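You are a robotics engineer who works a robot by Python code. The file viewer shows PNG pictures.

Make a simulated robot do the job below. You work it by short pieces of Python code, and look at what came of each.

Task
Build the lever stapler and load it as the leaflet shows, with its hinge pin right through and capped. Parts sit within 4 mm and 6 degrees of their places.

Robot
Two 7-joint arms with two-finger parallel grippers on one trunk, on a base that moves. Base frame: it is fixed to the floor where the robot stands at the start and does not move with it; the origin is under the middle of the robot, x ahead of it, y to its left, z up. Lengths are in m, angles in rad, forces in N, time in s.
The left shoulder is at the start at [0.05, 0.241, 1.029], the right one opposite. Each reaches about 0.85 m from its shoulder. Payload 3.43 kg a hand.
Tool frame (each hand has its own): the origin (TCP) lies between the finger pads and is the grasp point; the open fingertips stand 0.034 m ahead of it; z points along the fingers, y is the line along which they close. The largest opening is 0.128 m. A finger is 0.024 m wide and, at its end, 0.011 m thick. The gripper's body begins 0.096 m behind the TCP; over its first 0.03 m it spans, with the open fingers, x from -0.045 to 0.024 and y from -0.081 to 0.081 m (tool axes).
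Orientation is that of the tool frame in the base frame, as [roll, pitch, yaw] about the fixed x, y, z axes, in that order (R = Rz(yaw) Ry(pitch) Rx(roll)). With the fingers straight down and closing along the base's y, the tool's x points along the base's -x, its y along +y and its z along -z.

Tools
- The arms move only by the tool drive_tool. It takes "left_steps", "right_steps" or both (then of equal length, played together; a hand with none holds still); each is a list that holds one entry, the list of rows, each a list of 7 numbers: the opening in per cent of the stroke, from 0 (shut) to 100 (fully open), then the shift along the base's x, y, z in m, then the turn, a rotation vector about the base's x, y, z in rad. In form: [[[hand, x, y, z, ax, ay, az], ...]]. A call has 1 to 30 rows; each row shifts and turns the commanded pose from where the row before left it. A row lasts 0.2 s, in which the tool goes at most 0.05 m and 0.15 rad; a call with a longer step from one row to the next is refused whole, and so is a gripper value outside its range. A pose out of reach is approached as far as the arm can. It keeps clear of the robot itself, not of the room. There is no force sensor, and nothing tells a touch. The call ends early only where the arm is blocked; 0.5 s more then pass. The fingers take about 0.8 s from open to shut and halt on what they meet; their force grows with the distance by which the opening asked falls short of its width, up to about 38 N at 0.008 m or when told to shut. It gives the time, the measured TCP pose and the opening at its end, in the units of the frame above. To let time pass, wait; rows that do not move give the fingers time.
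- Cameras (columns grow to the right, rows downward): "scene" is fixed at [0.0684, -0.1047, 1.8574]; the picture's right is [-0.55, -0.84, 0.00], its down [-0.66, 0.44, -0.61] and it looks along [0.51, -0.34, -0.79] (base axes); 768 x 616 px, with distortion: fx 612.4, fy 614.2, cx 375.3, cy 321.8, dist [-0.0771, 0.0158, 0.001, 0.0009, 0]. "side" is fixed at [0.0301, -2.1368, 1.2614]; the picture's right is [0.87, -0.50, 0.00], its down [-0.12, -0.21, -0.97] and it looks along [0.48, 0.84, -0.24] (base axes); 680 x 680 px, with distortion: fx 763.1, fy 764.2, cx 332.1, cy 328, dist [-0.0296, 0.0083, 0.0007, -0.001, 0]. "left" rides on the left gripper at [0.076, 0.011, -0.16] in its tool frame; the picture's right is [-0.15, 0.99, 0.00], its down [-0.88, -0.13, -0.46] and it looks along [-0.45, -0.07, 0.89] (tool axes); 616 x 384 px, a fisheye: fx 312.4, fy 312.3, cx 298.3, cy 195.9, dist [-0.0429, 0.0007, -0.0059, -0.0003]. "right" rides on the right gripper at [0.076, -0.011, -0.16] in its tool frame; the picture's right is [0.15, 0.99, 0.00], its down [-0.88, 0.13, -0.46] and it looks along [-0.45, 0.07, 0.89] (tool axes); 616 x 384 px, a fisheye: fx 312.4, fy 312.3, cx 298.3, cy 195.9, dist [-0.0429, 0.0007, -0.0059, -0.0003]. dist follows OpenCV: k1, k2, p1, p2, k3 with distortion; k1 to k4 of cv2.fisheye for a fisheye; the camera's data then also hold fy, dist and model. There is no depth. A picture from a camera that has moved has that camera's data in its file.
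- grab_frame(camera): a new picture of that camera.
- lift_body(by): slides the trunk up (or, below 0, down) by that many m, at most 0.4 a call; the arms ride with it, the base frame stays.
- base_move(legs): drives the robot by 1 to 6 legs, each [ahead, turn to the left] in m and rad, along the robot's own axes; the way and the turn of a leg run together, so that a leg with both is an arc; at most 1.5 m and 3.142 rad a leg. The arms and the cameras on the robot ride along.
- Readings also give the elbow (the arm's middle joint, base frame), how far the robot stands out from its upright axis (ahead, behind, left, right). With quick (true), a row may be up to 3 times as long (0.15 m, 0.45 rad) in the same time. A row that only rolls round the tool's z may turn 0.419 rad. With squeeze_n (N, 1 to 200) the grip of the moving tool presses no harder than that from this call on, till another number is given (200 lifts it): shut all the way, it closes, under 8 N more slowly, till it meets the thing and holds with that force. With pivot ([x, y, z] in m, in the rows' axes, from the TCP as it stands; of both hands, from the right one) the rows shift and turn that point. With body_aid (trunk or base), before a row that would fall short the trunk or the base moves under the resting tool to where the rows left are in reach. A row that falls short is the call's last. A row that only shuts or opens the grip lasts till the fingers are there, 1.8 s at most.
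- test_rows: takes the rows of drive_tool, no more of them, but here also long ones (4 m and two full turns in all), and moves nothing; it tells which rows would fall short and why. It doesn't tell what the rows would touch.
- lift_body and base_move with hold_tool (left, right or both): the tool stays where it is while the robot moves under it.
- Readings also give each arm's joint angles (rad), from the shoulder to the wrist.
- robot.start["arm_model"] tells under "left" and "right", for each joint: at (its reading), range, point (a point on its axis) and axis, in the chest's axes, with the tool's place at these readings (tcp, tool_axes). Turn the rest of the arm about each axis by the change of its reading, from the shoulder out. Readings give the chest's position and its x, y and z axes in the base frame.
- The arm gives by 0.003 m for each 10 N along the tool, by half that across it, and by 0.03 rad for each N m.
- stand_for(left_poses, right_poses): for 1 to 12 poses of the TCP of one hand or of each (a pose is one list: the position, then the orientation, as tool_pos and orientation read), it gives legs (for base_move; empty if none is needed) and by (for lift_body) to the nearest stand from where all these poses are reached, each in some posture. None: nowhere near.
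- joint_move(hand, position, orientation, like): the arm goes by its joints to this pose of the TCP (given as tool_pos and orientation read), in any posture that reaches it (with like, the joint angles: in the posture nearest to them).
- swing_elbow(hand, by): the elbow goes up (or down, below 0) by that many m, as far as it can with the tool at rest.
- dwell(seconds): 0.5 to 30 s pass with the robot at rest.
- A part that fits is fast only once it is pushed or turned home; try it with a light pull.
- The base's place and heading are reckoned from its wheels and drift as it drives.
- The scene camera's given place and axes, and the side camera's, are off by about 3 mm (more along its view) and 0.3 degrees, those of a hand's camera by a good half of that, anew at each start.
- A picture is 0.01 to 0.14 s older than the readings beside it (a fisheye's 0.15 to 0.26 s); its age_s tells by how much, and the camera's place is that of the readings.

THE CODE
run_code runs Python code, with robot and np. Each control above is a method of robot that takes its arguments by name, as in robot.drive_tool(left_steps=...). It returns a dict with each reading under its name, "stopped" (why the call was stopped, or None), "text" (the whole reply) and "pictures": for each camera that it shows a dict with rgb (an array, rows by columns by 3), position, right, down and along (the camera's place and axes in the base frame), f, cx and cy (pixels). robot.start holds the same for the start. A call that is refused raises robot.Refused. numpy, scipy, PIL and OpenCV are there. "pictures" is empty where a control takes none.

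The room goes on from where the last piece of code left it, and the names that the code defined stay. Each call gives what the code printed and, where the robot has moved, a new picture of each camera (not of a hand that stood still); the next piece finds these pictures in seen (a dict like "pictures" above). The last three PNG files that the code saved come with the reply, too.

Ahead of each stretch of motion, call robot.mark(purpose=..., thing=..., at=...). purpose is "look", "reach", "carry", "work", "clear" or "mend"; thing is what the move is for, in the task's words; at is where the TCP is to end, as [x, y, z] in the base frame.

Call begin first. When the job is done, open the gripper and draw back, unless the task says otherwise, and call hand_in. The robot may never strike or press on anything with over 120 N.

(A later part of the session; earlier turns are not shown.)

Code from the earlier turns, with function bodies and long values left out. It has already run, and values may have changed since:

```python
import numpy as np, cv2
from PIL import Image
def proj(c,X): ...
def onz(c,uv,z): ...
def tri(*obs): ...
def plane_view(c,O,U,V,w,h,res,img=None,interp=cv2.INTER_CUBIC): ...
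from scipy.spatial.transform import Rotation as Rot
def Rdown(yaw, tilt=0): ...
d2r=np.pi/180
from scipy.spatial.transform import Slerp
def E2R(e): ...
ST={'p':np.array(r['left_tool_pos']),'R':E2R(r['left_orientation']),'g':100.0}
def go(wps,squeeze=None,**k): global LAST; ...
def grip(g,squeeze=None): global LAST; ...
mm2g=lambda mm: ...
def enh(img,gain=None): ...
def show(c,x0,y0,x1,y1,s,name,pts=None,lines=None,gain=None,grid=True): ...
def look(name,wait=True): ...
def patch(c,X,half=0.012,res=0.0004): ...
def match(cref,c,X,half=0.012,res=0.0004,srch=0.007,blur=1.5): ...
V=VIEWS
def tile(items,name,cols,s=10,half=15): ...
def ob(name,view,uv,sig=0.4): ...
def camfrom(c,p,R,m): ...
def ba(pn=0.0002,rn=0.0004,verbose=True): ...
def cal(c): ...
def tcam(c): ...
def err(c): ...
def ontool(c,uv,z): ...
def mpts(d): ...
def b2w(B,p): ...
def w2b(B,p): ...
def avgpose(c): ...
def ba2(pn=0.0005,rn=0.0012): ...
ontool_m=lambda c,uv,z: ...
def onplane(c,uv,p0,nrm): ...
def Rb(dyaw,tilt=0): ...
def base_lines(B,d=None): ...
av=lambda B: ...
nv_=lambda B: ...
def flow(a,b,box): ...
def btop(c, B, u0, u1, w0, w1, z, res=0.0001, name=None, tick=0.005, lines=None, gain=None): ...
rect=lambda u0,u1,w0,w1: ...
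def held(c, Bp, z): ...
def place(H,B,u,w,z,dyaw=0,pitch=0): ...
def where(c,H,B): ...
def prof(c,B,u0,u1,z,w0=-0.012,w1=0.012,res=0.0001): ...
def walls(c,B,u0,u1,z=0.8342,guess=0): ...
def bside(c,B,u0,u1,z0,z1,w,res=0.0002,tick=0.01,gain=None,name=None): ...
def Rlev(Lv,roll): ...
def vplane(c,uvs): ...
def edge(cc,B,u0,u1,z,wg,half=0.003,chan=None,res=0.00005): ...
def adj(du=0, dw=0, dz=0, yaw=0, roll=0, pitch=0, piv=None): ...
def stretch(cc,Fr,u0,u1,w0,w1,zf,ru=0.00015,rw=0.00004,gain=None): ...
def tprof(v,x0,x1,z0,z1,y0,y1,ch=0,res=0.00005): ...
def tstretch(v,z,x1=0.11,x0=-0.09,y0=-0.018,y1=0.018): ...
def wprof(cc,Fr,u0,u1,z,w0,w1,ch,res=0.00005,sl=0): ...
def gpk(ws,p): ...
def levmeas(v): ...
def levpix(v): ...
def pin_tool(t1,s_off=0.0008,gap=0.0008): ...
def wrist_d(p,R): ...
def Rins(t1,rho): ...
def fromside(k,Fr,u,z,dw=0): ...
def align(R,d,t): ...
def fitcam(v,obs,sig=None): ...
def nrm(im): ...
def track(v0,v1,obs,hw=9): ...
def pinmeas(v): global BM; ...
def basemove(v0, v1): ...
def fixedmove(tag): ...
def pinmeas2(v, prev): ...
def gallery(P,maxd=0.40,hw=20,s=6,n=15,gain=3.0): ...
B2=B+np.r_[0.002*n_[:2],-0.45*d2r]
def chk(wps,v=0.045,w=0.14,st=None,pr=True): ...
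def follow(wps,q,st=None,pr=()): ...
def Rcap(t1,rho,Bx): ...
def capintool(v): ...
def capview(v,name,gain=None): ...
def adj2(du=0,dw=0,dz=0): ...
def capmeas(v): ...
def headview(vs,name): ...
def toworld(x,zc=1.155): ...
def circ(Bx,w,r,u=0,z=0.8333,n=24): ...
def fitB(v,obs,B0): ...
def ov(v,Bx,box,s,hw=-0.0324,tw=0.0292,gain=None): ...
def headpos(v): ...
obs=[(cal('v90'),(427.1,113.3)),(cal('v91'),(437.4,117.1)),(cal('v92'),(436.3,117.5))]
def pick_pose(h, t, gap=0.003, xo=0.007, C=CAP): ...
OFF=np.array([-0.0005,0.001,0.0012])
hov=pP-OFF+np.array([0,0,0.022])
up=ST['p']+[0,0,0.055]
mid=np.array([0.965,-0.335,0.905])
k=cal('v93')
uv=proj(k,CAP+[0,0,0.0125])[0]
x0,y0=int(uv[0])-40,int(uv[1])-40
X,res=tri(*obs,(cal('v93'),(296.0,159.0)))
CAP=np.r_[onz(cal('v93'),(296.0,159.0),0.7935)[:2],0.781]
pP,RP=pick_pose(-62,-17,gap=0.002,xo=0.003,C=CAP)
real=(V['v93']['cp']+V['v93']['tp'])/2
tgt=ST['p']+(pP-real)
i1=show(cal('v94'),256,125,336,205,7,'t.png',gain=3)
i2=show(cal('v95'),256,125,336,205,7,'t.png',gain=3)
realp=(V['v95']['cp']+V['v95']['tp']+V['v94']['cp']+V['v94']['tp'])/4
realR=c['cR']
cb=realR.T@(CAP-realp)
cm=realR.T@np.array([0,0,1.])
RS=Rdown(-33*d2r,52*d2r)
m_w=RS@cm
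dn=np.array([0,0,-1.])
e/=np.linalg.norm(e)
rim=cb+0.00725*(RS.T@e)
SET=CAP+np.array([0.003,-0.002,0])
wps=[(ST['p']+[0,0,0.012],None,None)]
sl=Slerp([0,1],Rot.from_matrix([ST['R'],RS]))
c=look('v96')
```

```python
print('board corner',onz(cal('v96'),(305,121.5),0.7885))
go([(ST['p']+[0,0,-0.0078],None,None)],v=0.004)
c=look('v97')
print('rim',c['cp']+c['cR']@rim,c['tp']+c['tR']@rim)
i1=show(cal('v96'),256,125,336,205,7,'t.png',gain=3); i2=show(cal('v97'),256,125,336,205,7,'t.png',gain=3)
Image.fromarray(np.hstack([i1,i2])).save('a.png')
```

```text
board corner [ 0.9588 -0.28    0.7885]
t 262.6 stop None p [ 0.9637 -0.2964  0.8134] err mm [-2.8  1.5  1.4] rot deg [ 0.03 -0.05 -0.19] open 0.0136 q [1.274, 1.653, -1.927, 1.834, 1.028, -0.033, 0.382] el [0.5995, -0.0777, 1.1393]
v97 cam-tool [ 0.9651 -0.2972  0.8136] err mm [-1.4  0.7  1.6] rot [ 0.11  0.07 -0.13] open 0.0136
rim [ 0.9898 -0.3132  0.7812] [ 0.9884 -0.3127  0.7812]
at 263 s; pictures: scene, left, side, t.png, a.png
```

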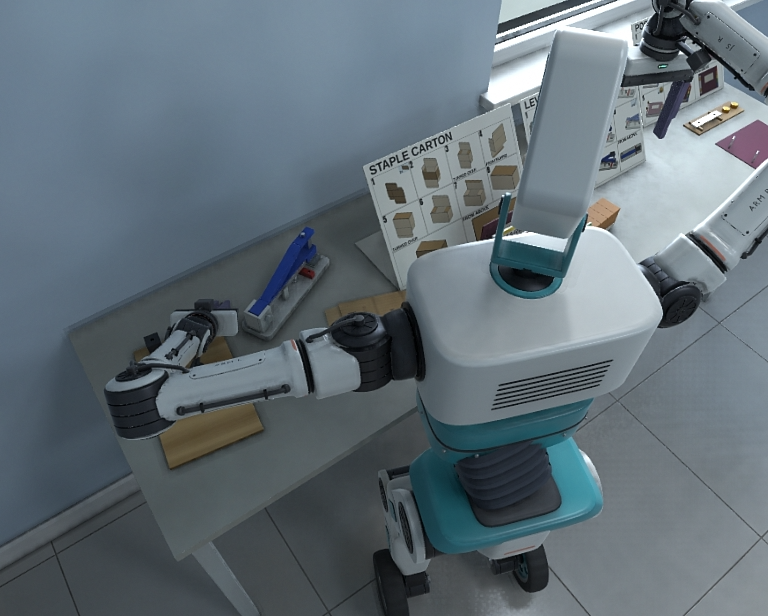

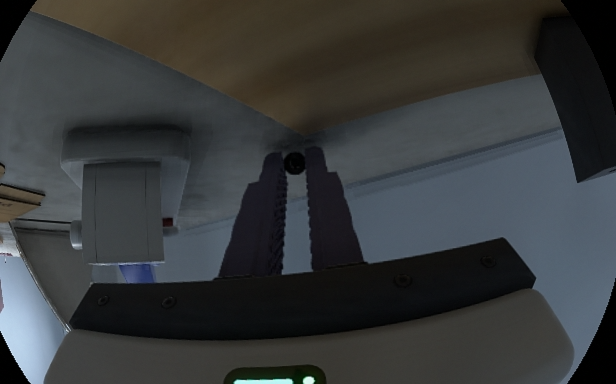

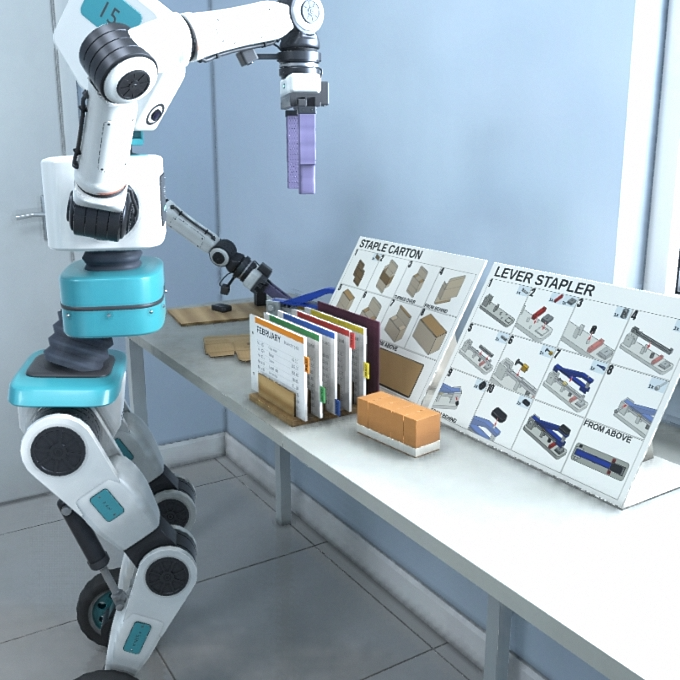

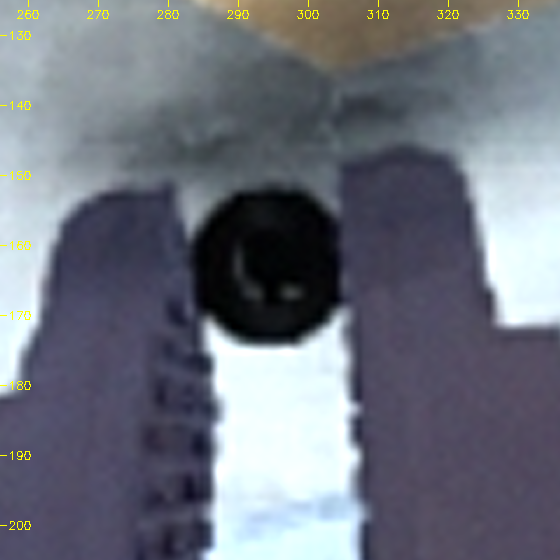

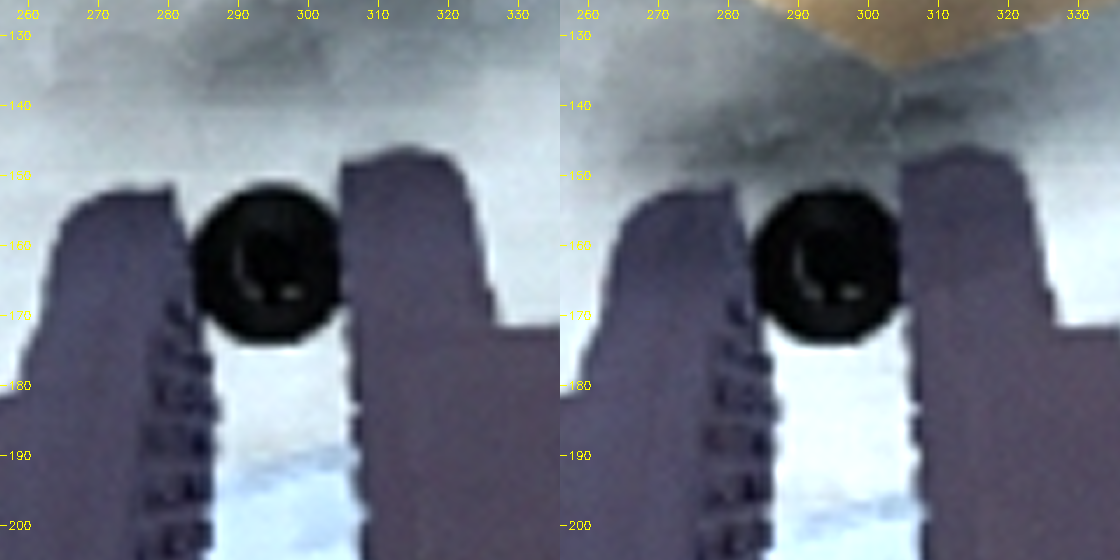

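```python
grip(mm2g(22),squeeze=200)
c=look('v98')
i1=show(cal('v97'),256,125,336,205,7,'t.png',gain=3); i2=show(cal('v98'),256,125,336,205,7,'t.png',gain=3)
Image.fromarray(np.hstack([i1,i2])).save('a.png')
i1=show(cal('v96'),140,190,200,250,9,'t.png',gain=3); i2=show(cal('v98'),140,200,200,260,9,'t.png',gain=3)
Image.fromarray(np.hstack([i1,i2])).save('b.png')
```

```text
t 263.8 stop None p [ 0.9637 -0.2966  0.8134] err mm [-2.8  1.3  1.4] rot deg [ 0.03 -0.05 -0.31] open 0.0219 q [1.274, 1.653, -1.927, 1.834, 1.028, -0.033, 0.382] el [0.5995, -0.0777, 1.1393]
v98 cam-tool [ 0.9651 -0.2973  0.8136] err mm [-1.4  0.6  1.6] rot [ 0.11  0.07 -0.14] open 0.0219
at 264 s; pictures: scene, left, side, a.png, t.png, b.png
```

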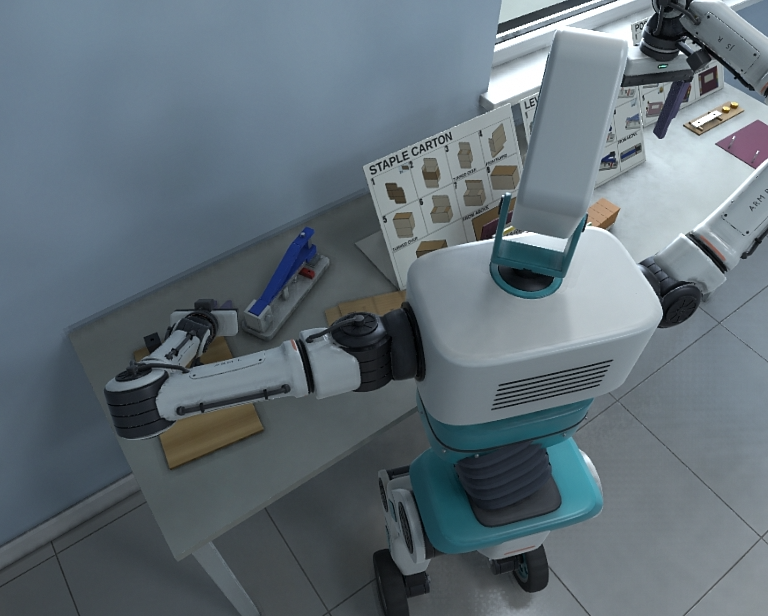

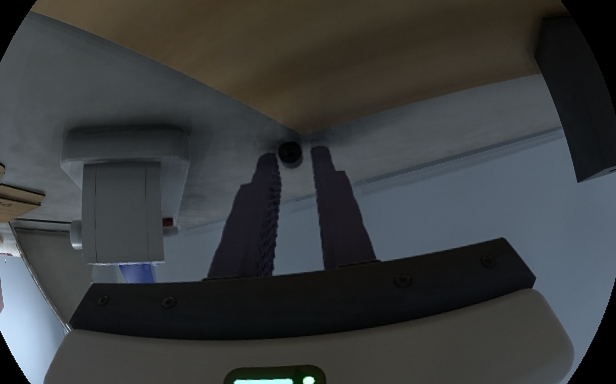

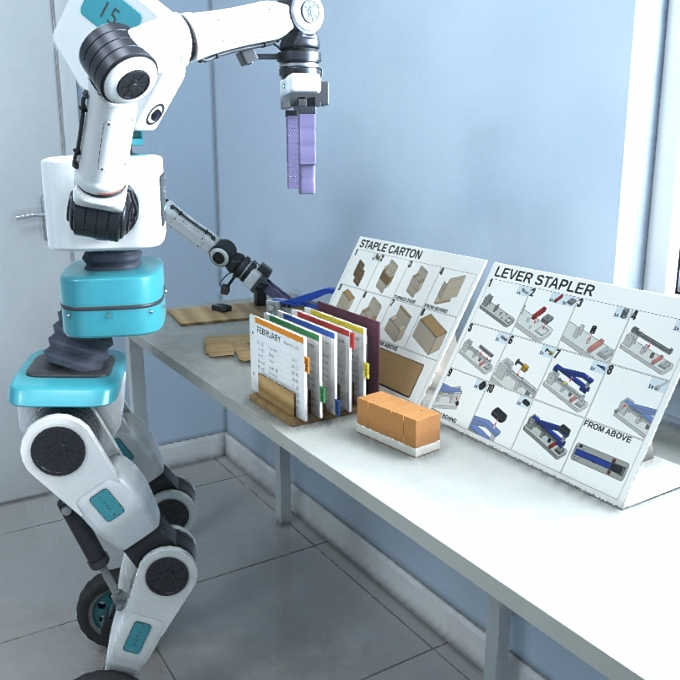

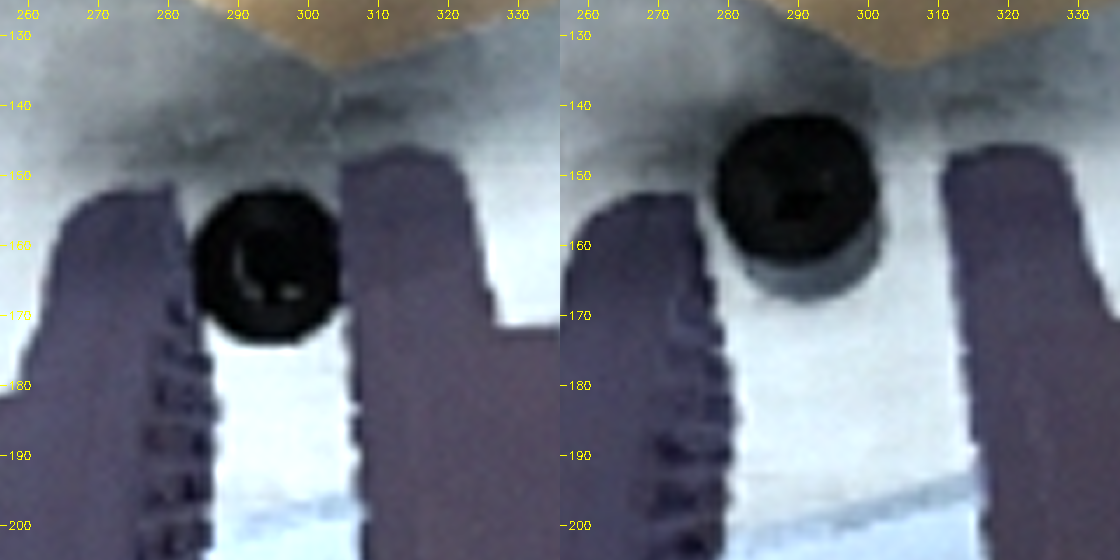

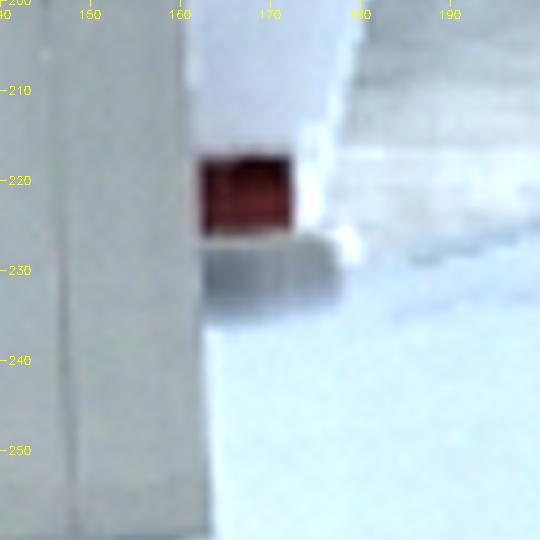

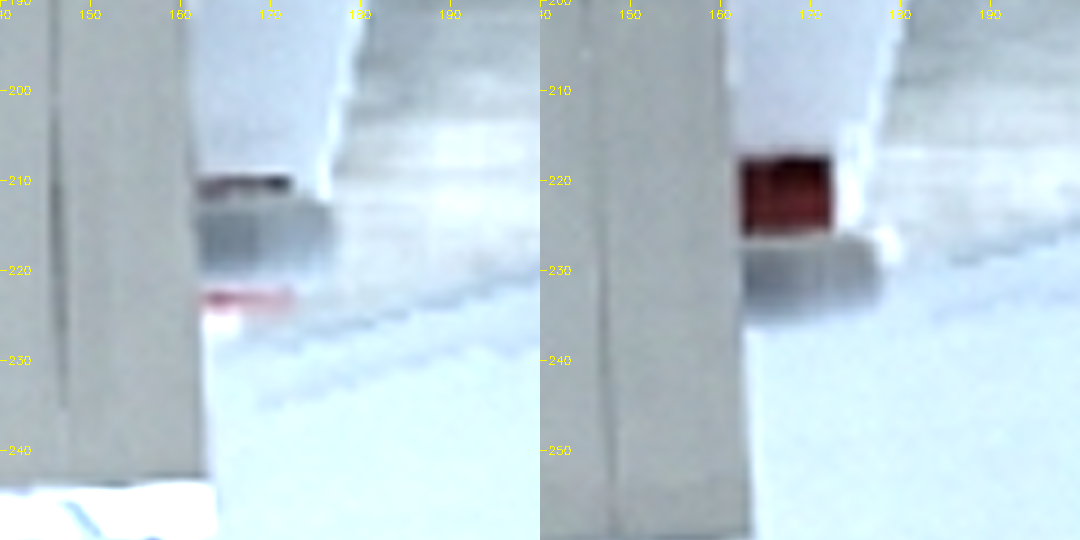

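```python
for v,uv in [('v96',(167,217.0)),('v98',(167,231.6))]:
    k=cal(v); X=onplane(k,np.array([uv]),b2w(B2,[0,0,0.833]),av(B2)); print(v,w2b(B2,np.squeeze(X)),k['position'])
k=cal('v98'); Mo=onz(k,(289.7,151.8),0.7883); print('mouth',Mo,np.linalg.norm(Mo-k['position']))
ims=[]
for v in ['v96','v97','v98']:
    k=cal(v); O=b2w(B2,[0,0.045,0.855]); 
    im=enh(plane_view(k,O,-nv_(B2),np.array([0,0,-1.]),0.09,0.045,0.0001,V[v]['f32']),2.8).copy()
    for z in np.arange(815,855,5):
        y=int(round((855-z)*10)); cv2.line(im,(0,y),(10,y),(255,0,0),1); cv2.putText(im,str(z),(12,y+4),0,0.4,(255,0,0),1)
    for w in np.arange(-40,45,5):
        x=int(round((45-w)*10)); cv2.line(im,(x,0),(x,10),(255,0,0),1); cv2.putText(im,str(w),(x-8,22),0,0.4,(255,0,0),1)
    ims.append(im)
Image.fromarray(np.vstack(ims)).save('a.png')
show(cal('v98'),270,133,310,173,16,'b.png',gain=9);
```

```text
v96 [-0.      0.024   0.8323] [ 0.8278 -0.1926  0.8607]
v98 [0.     0.0242 0.8316] [ 0.8292 -0.1939  0.8518]
mouth [ 0.9718 -0.3032  0.7883] 0.19051431090057544
at 264 s; pictures: a.png, b.png
```

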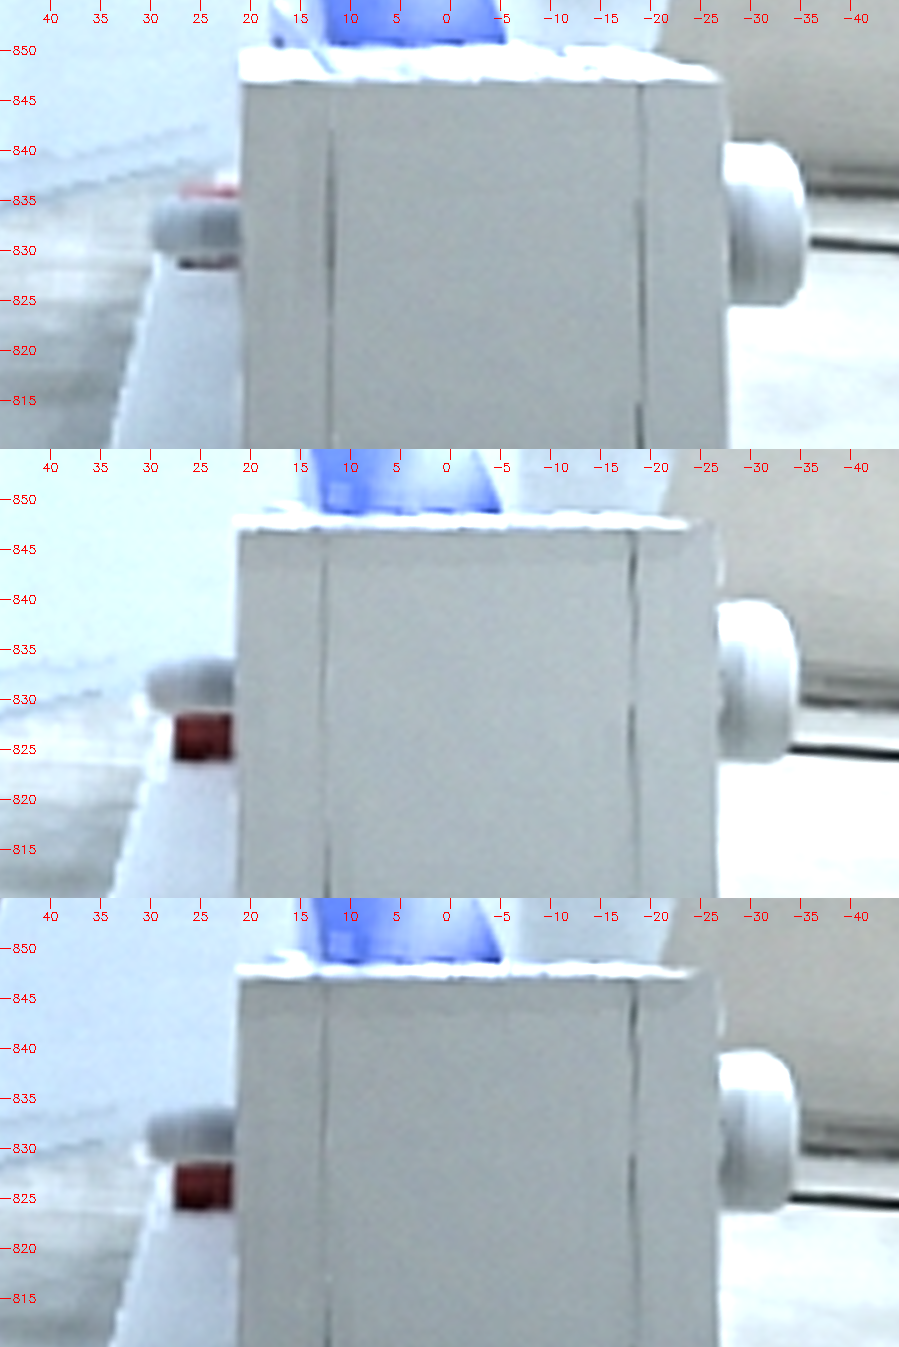

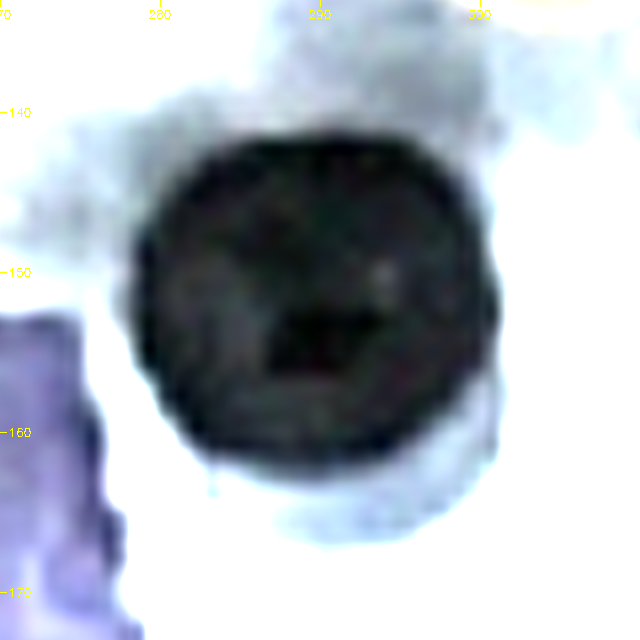

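```python
RV=Rdown(-33*d2r,0)
Mo=np.array([0.9745,-0.3046,0.7883])
mt=np.array([0.0145,0,0.0283])
pV=Mo-RV@mt
tipc=np.array([0.012,0,0.034])
c0=ST['p']+ST['R']@tipc
c1=pV+[0,0,0.012]-OFF+RV@tipc
sl=Slerp([0,1],Rot.from_matrix([ST['R'],RV]))
wps=[]
for f in (0.2,0.5,0.8,1.0):
    R=sl(f).as_matrix(); wps.append((c0+(c1-c0)*np.array([f,f,min(1,2*f)])-R@tipc,R,mm2g(32)))
chk(wps,w=0.13)
robot.mark(purpose='mend', thing='cap', at=[float(x) for x in pV])
go(wps,v=0.02,w=0.13)
c=look('v99')
show(cal('v99'),256,115,336,195,10,'a.png',gain=4);
```

```text
8 rows; wrist 0.404 0.5 | every row is in reach
t 266.4 stop None p [ 0.9839 -0.3123  0.8278] err mm [-3.3  1.2  0.4] rot deg [-0.13 -0.26 -0.09] open 0.0316 q [1.222, 1.143, -1.339, 1.379, 1.447, -1.452, 0.009] el [0.7239, -0.1635, 1.1037]
v99 cam-tool [ 0.9853 -0.3135  0.8297] err mm [-1.8  0.   2.3] rot [-0.18 -0.33 -0.12] open 0.0316
at 267 s; pictures: scene, left, side, a.png
```

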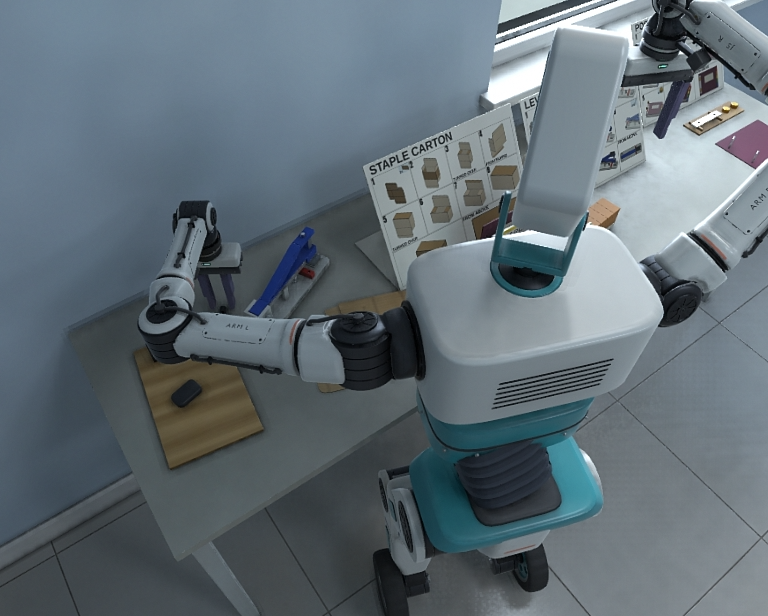

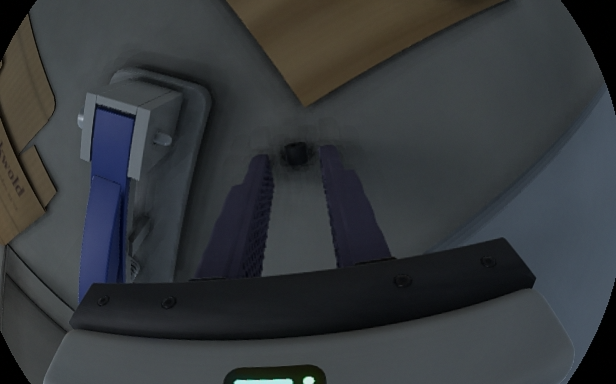

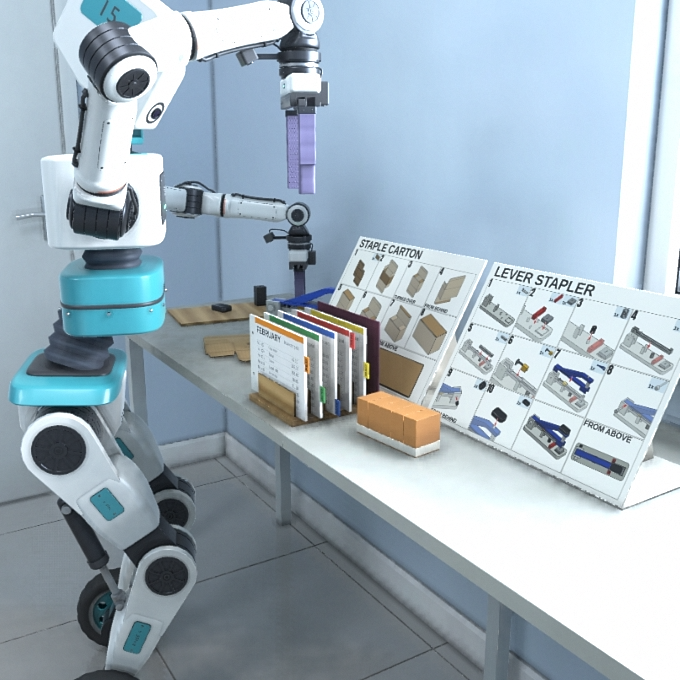

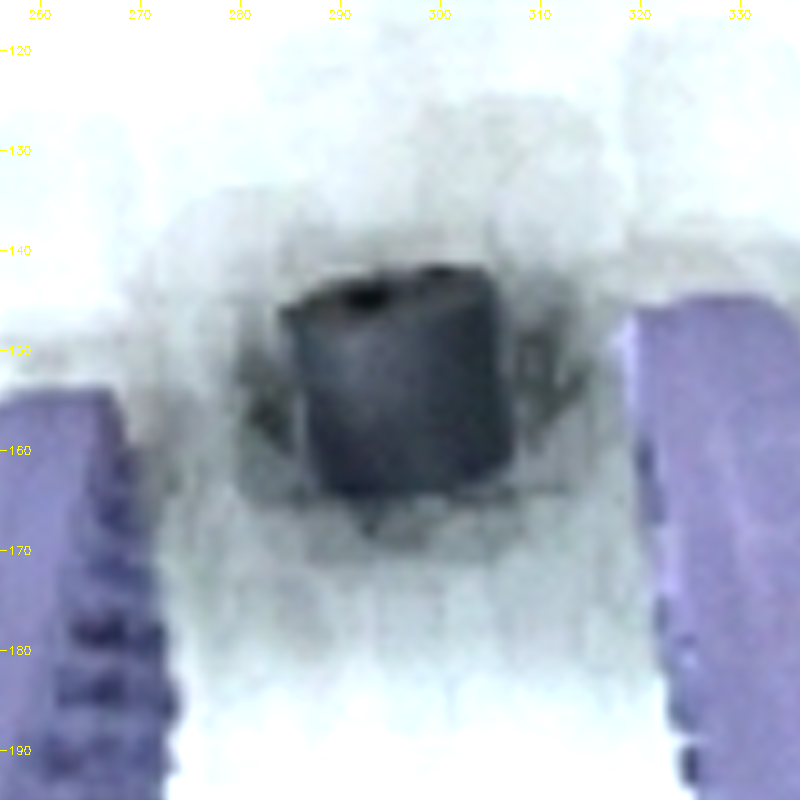

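```python
X,res=tri((cal('v98'),(289.7,151.8)),(cal('v99'),(294.7,144.2))); print(X,res)
def cyl(M,dirv,r=0.00725,L=0.0125,rb=0.0034):
    dirv=np.array(dirv,float)/np.linalg.norm(dirv); e1=np.cross(dirv,[0,0,1.]); e1/=np.linalg.norm(e1); e2=np.cross(e1,dirv)
    th=np.linspace(0,2*np.pi,25); ring=lambda C,r:[C+r*(np.cos(t)*e1+np.sin(t)*e2) for t in th]
    return [ring(M,r),ring(M,rb),ring(M-dirv*L,r),[M+r*e1,M+r*e1-dirv*L],[M-r*e1,M-r*e1-dirv*L]]
md=np.array([np.cos(147*d2r),np.sin(147*d2r),0])
i1=show(cal('v98'),270,133,310,173,14,'t.png',gain=5,lines=cyl(X,md)); i2=show(cal('v99'),276,133,316,173,14,'t.png',gain=4,lines=cyl(X,md))
Image.fromarray(np.hstack([i1,i2])).save('a.png')
c=V['v99']; print('in tool',c['cR'].T@(X-c['cp']))
```

```text
[ 0.9758 -0.3059  0.7866] [array([ 0.4, -0.1]), array([-0.4,  0. ])]
in tool [0.0124 0.0011 0.043 ]
at 267 s; pictures: t.png, a.png
```

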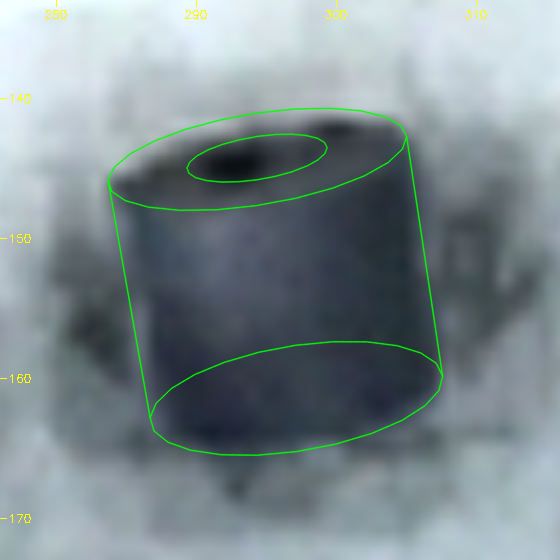

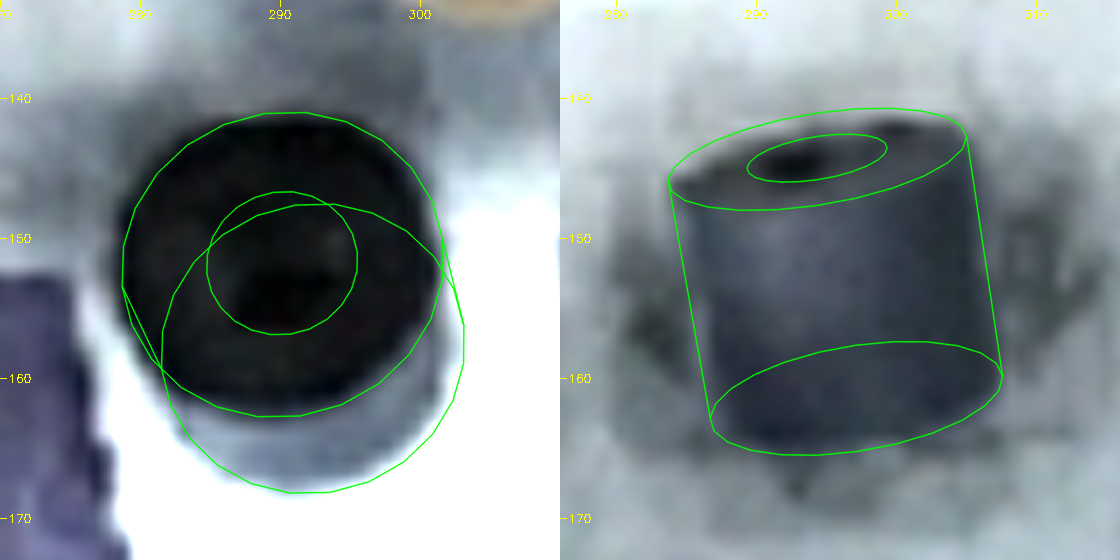

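```python
Mo=onz(cal('v99'),(294.7,144.2),0.7882); c=V['v99']
m_now=c['cR'].T@(Mo-c['cp']); print(m_now)
zreal=(c['cp'][2]+c['tp'][2])/2
dxy=c['cR']@np.array([m_now[0]-0.0145,m_now[1],0]); dxy[2]=0.8165-zreal; print(dxy)
go([(ST['p']+dxy,None,mm2g(26))],v=0.007)
c=look('v100')
show(cal('v100'),266,125,326,185,12,'a.png',gain=4);
```

```text
[0.0129 0.0015 0.0414]
[ 0.0022  0.0004 -0.0123]
t 268.1 stop None p [ 0.9862 -0.3119  0.8165] err mm [-3.1  1.2  1.4] rot deg [-0.14 -0.39 -0.09] open 0.0256 q [1.199, 1.131, -1.344, 1.353, 1.442, -1.422, -0.003] el [0.7272, -0.1645, 1.0957]
v100 cam-tool [ 0.9876 -0.3123  0.8166] err mm [-1.8  0.9  1.6] rot [-0.08 -0.37  0.01] open 0.0256
at 269 s; pictures: scene, left, side, a.png
```

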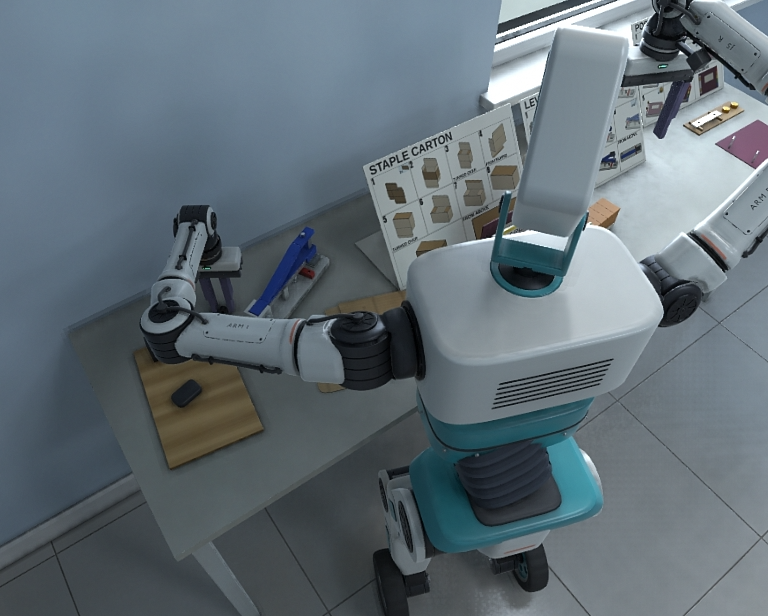

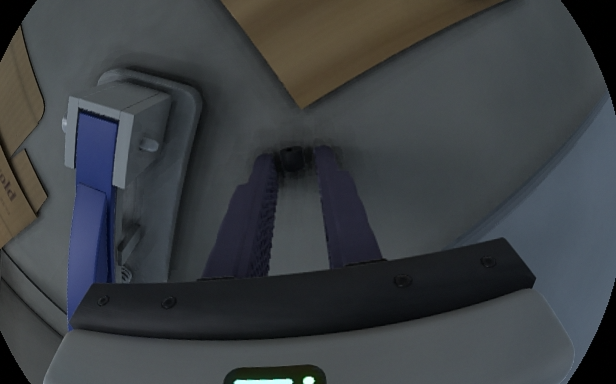

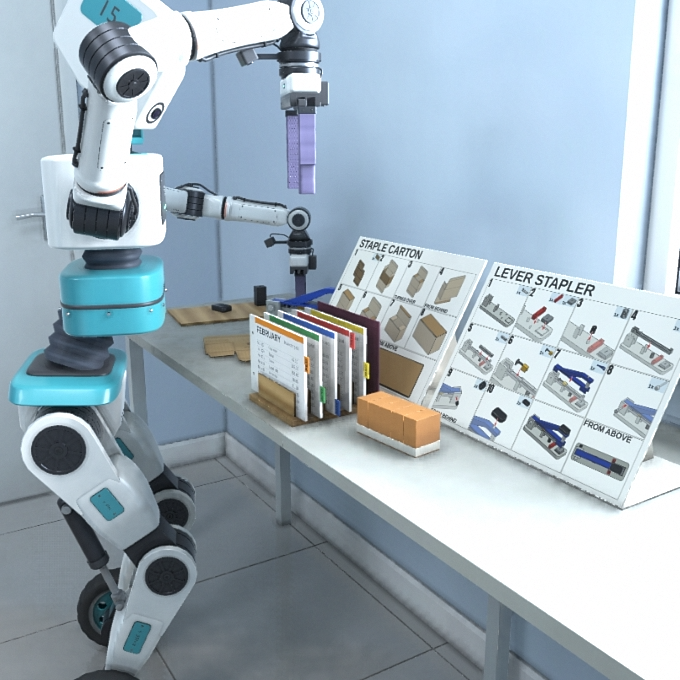

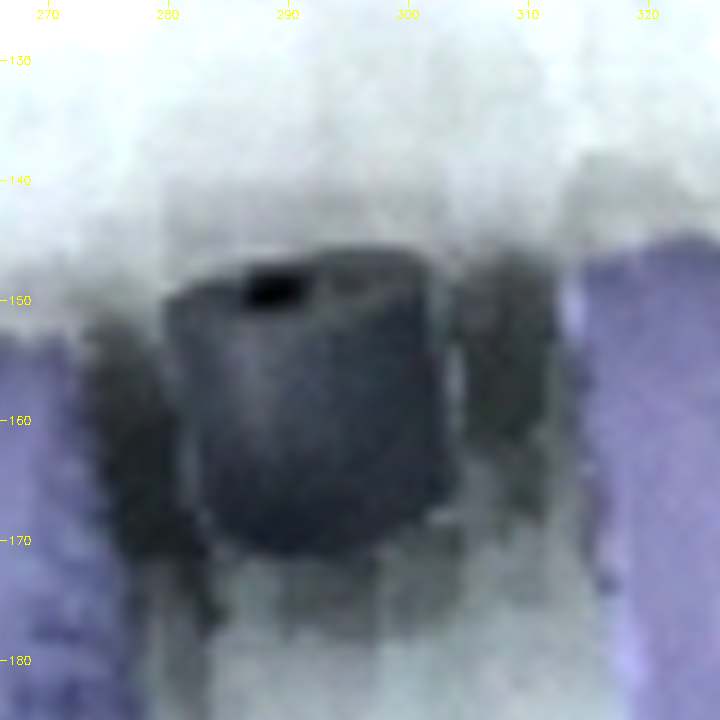

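```python
print('mouth in tool before',ontool(V['v100'],(290.7,148.6),0.0283) if True else '')
grip(0,squeeze=15)
c=look('v101')
kt=tcam('v101')
def cyl_t(M,pitch=0,yaw=0,r=0.00715,L=0.0122,rb=0.0034):
    dv=np.array([np.cos(pitch*d2r)*np.cos(yaw*d2r),np.sin(yaw*d2r),np.sin(pitch*d2r)]); return cyl(np.array(M),dv,r,L,rb)
i1=show(kt,273,135,313,175,14,'t.png',gain=4); i2=show(kt,273,135,313,175,14,'t.png',gain=4,lines=cyl_t([0.0145,0,0.0283]))
Image.fromarray(np.hstack([i1,i2])).save('a.png')
```

```text
mouth in tool before [ 0.0145 -0.0007  0.0283]
t 270.0 stop None p [ 0.9861 -0.312   0.8165] err mm [-3.2  1.1  1.4] rot deg [-0.14 -0.39 -0.09] open 0.0145 q [1.199, 1.131, -1.344, 1.353, 1.442, -1.422, -0.003] el [0.7272, -0.1645, 1.0957]
v101 cam-tool [ 0.9876 -0.3123  0.8166] err mm [-1.8  0.9  1.6] rot [-0.08 -0.37  0.01] open 0.0145
at 271 s; pictures: scene, left, side, t.png, a.png
```

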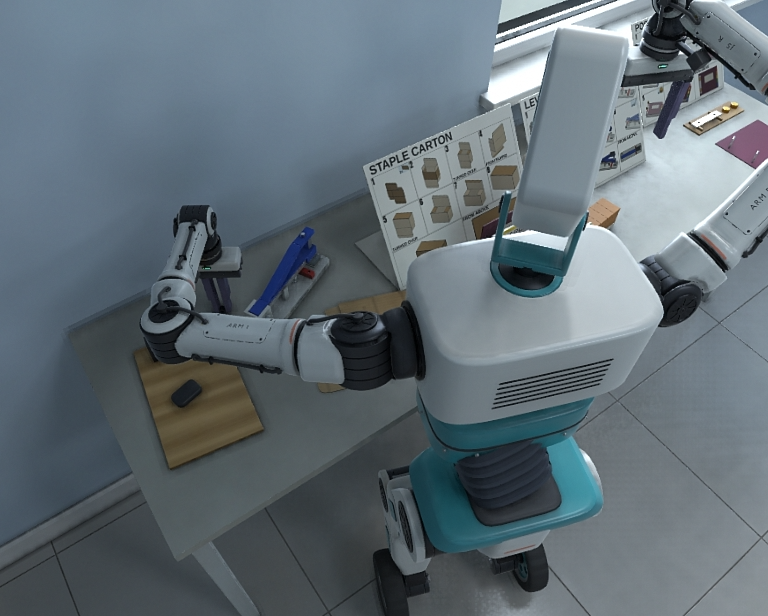

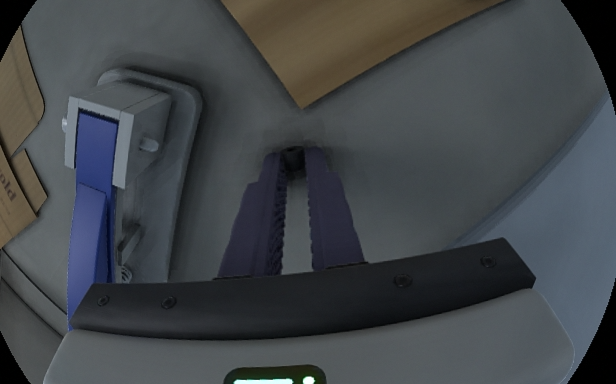

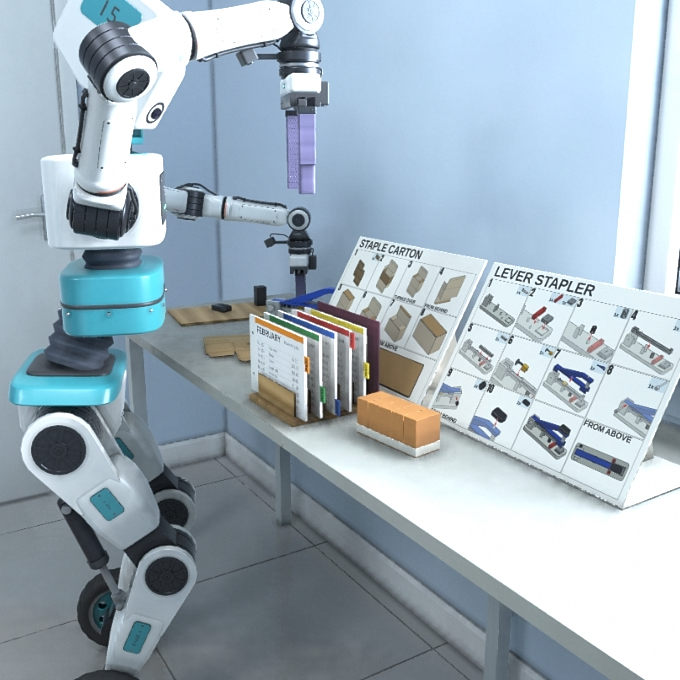

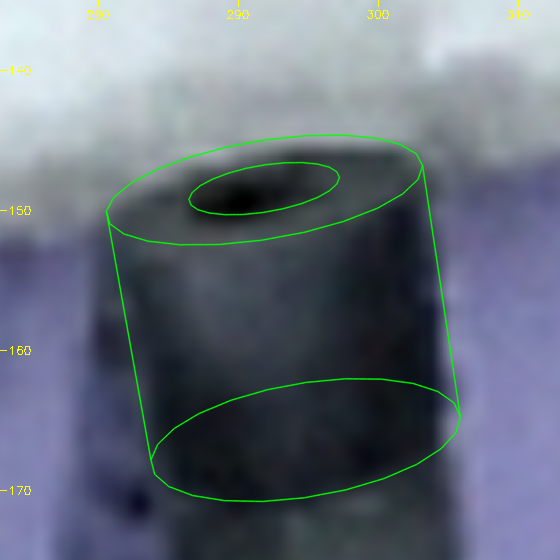

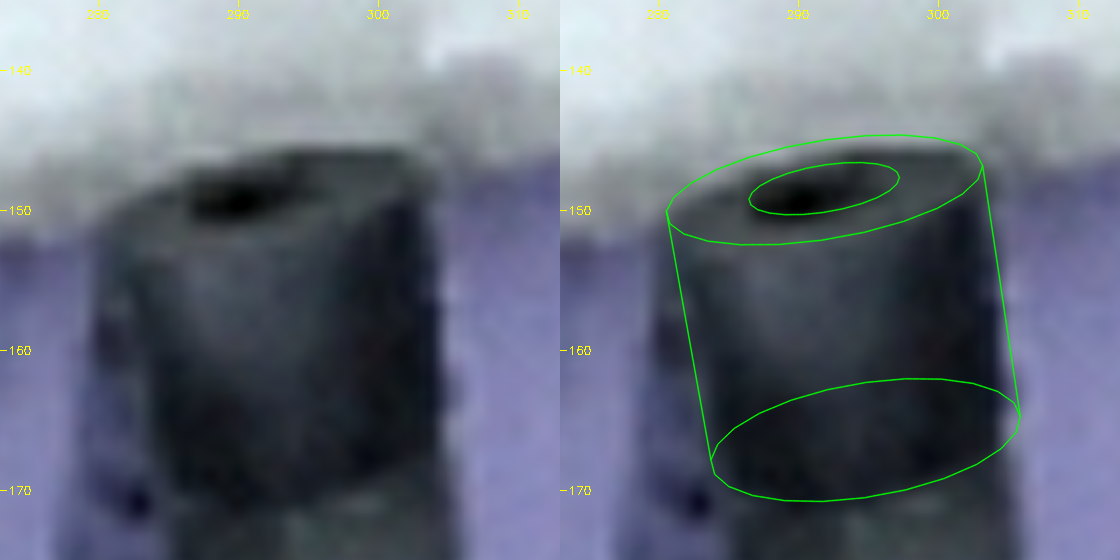

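```python
MO2=np.array([0.0143,0,0.0283]); Rg=V['v101']['cR']; dC2=Rg.T@np.array([np.cos(147*d2r),np.sin(147*d2r),0]); print(dC2)
yawB=B2[2]/d2r if abs(B2[2])<7 else B2[2]; print(B2,yawB)
RC=Rdown((yawB+90)*d2r,0)
ZP=0.8333
hovM=b2w(B2,[0,0.0365,ZP])
OFF2=np.array([-0.0015,0.0012,0.0014])
pH=hovM-RC@MO2-OFF2
mid=np.array([0.975,-0.316,0.848])
wps=[(ST['p']+[0,0,0.012],None,None),(mid,Rdown(-5*d2r,0),None),(pH+nv_(B2)*0.012,Rdown((yawB+85)*d2r,0),None),(pH,RC,None)]
chk(wps,v=0.02)
robot.mark(purpose='carry', thing='cap', at=[float(x) for x in b2w(B2,[0,0.0225,ZP])-RC@MO2])
go(wps,v=0.02,w=0.13)
c=look('v102')
def mouth(v):
    c=V[v]; return [np.round(w2b(B2,p+R@MO2)*1000,1) for p,R in ((c['cp'],c['cR']),(c['tp'],c['tR']))]
print(mouth('v102'))
btop(cal('v102'),B2,-0.035,0.035,-0.045,0.06,ZP,res=0.0001,name='a.png',gain=2.5,lines=[[(0,-0.045),(0,0.06)]]);
```

```text
[ 1.      0.0002 -0.0061]
[ 0.8891 -0.3574 -1.0873] -62.30024552057618
10 rows; wrist 0.442 0.503 | every row is in reach
t 273.1 stop None p [ 0.9334 -0.335   0.8624] err mm [-2.2 -0.   2.2] rot deg [ 0.26 -0.06  0.07] open 0.0145 q [1.258, 1.251, -1.326, 1.669, 1.466, -1.529, 1.255] el [0.7033, -0.142, 1.1122]
v102 cam-tool [ 0.933  -0.3343  0.8609] err mm [-2.6  0.7  0.7] rot [ 0.19 -0.05  0.18] open 0.0145
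[array([ -0.1,  35.3, 832.5]), array([  0.6,  35.4, 834. ])]
at 274 s; pictures: scene, left, side, a.png
```

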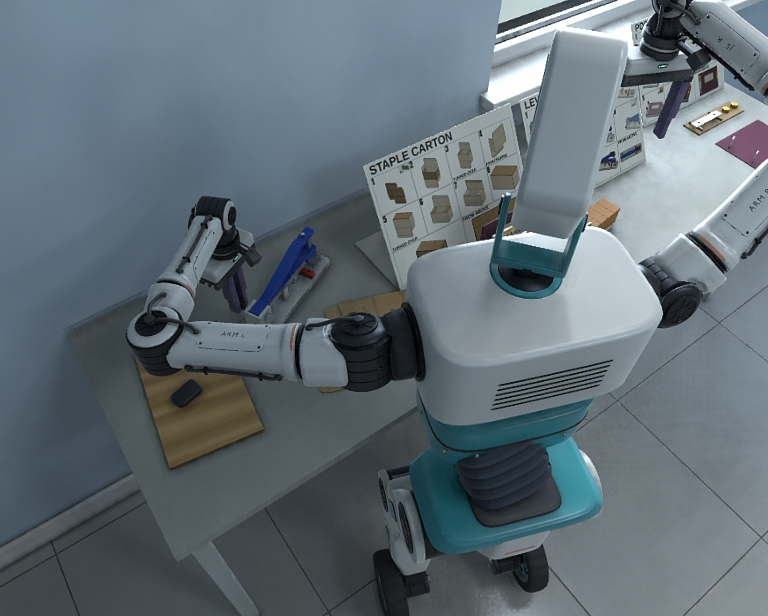

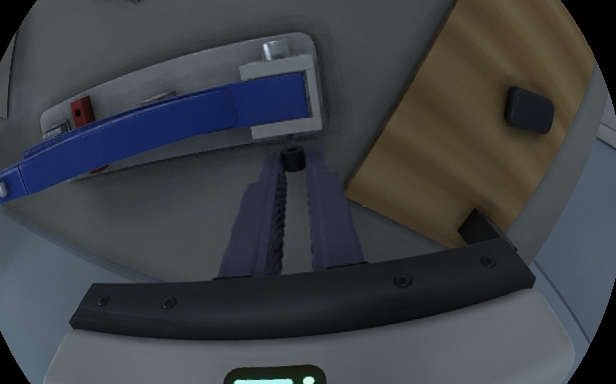

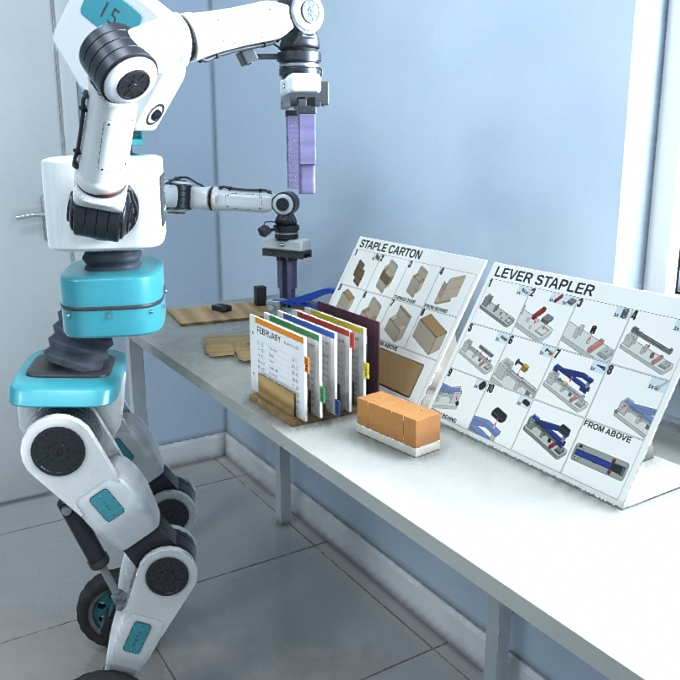

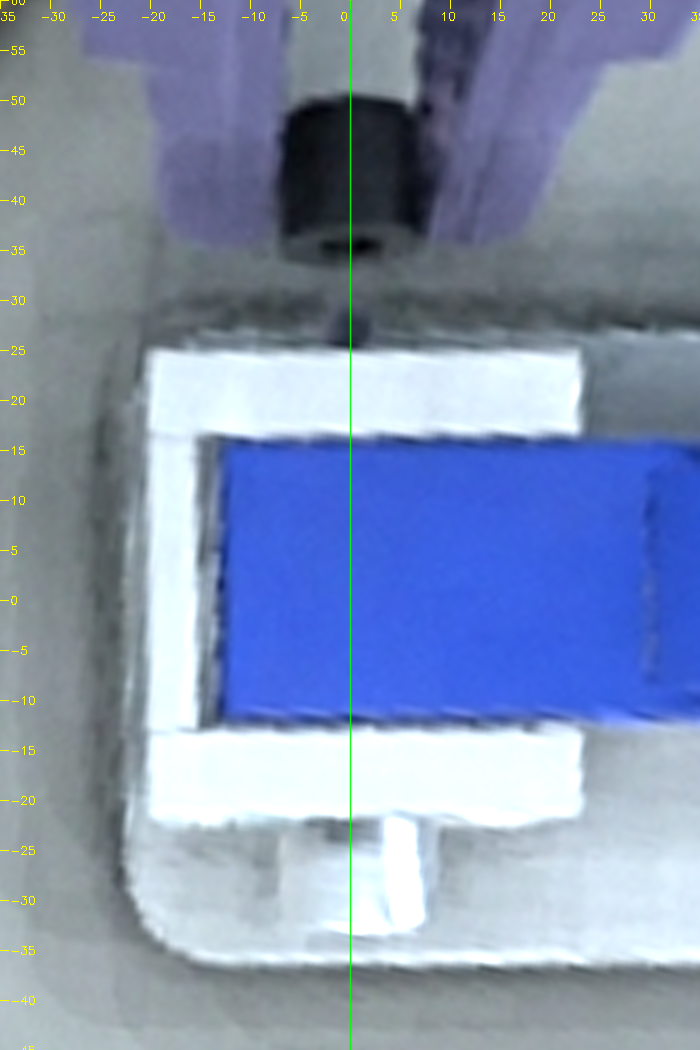

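```python
go([(adj2(0,-4.5,0),None,None)],v=0.003)
c=look('v103'); print(mouth('v103'))
def strip(v,gain=2.2): return btop(cal(v),B2,-0.024,0.024,-0.040,0.055,ZP,res=0.0001,gain=gain,lines=[[(0,0.04),(0,0.055)],[(0,0.01),(0,0.02)]])
def headgap(v):
    k=cal(v); a=av(B2); n=nv_(B2); O=b2w(B2,[0.0,-0.018,ZP])
    im=plane_view(k,O,a,-n,0.007,0.022,0.00005,V[v]['f32']).astype(float).mean(2).mean(1)
    g=np.gradient(cv2.GaussianBlur(im[:,None],(1,0),0,sigmaY=4)[:,0]); w=-18-np.arange(len(g))*0.05
    sel=(w<-29)&(w>-35.3); e=w[sel][np.argmin(g[sel])]
    O=b2w(B2,[0.011,-0.018,ZP]); im=plane_view(k,O,a,-n,0.009,0.022,0.00005,V[v]['f32']).astype(float).mean(2).mean(1)
    g=np.gradient(cv2.GaussianBlur(im[:,None],(1,0),0,sigmaY=4)[:,0]); sel=(w>-26); e2=w[sel][np.argmin(g[sel])]
    return round(e,2),round(e2,2),round(e2-e,2)
print(headgap('v102'),headgap('v103'))
Image.fromarray(np.hstack([strip('v102'),strip('v103')])).save('a.png')
```

```text
t 274.2 stop None p [ 0.9278 -0.336   0.8612] err mm [-3.8  1.1  1. ] rot deg [ 0.31 -0.03 -0.05] open 0.0145 q [1.253, 1.258, -1.325, 1.689, 1.464, -1.527, 1.269] el [0.7024, -0.1377, 1.1135]
v103 cam-tool [ 0.9277 -0.3357  0.8621] err mm [-3.9  1.3  1.9] rot [ 0.28 -0.03  0.03] open 0.0145
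[array([ -1.4,  30. , 833.7]), array([ -1.2,  30.2, 832.9])]
(np.float64(-33.2), np.float64(-22.5), np.float64(10.7)) (np.float64(-33.0), np.float64(-23.5), np.float64(9.5))
at 275 s; pictures: scene, left, side, a.png
```

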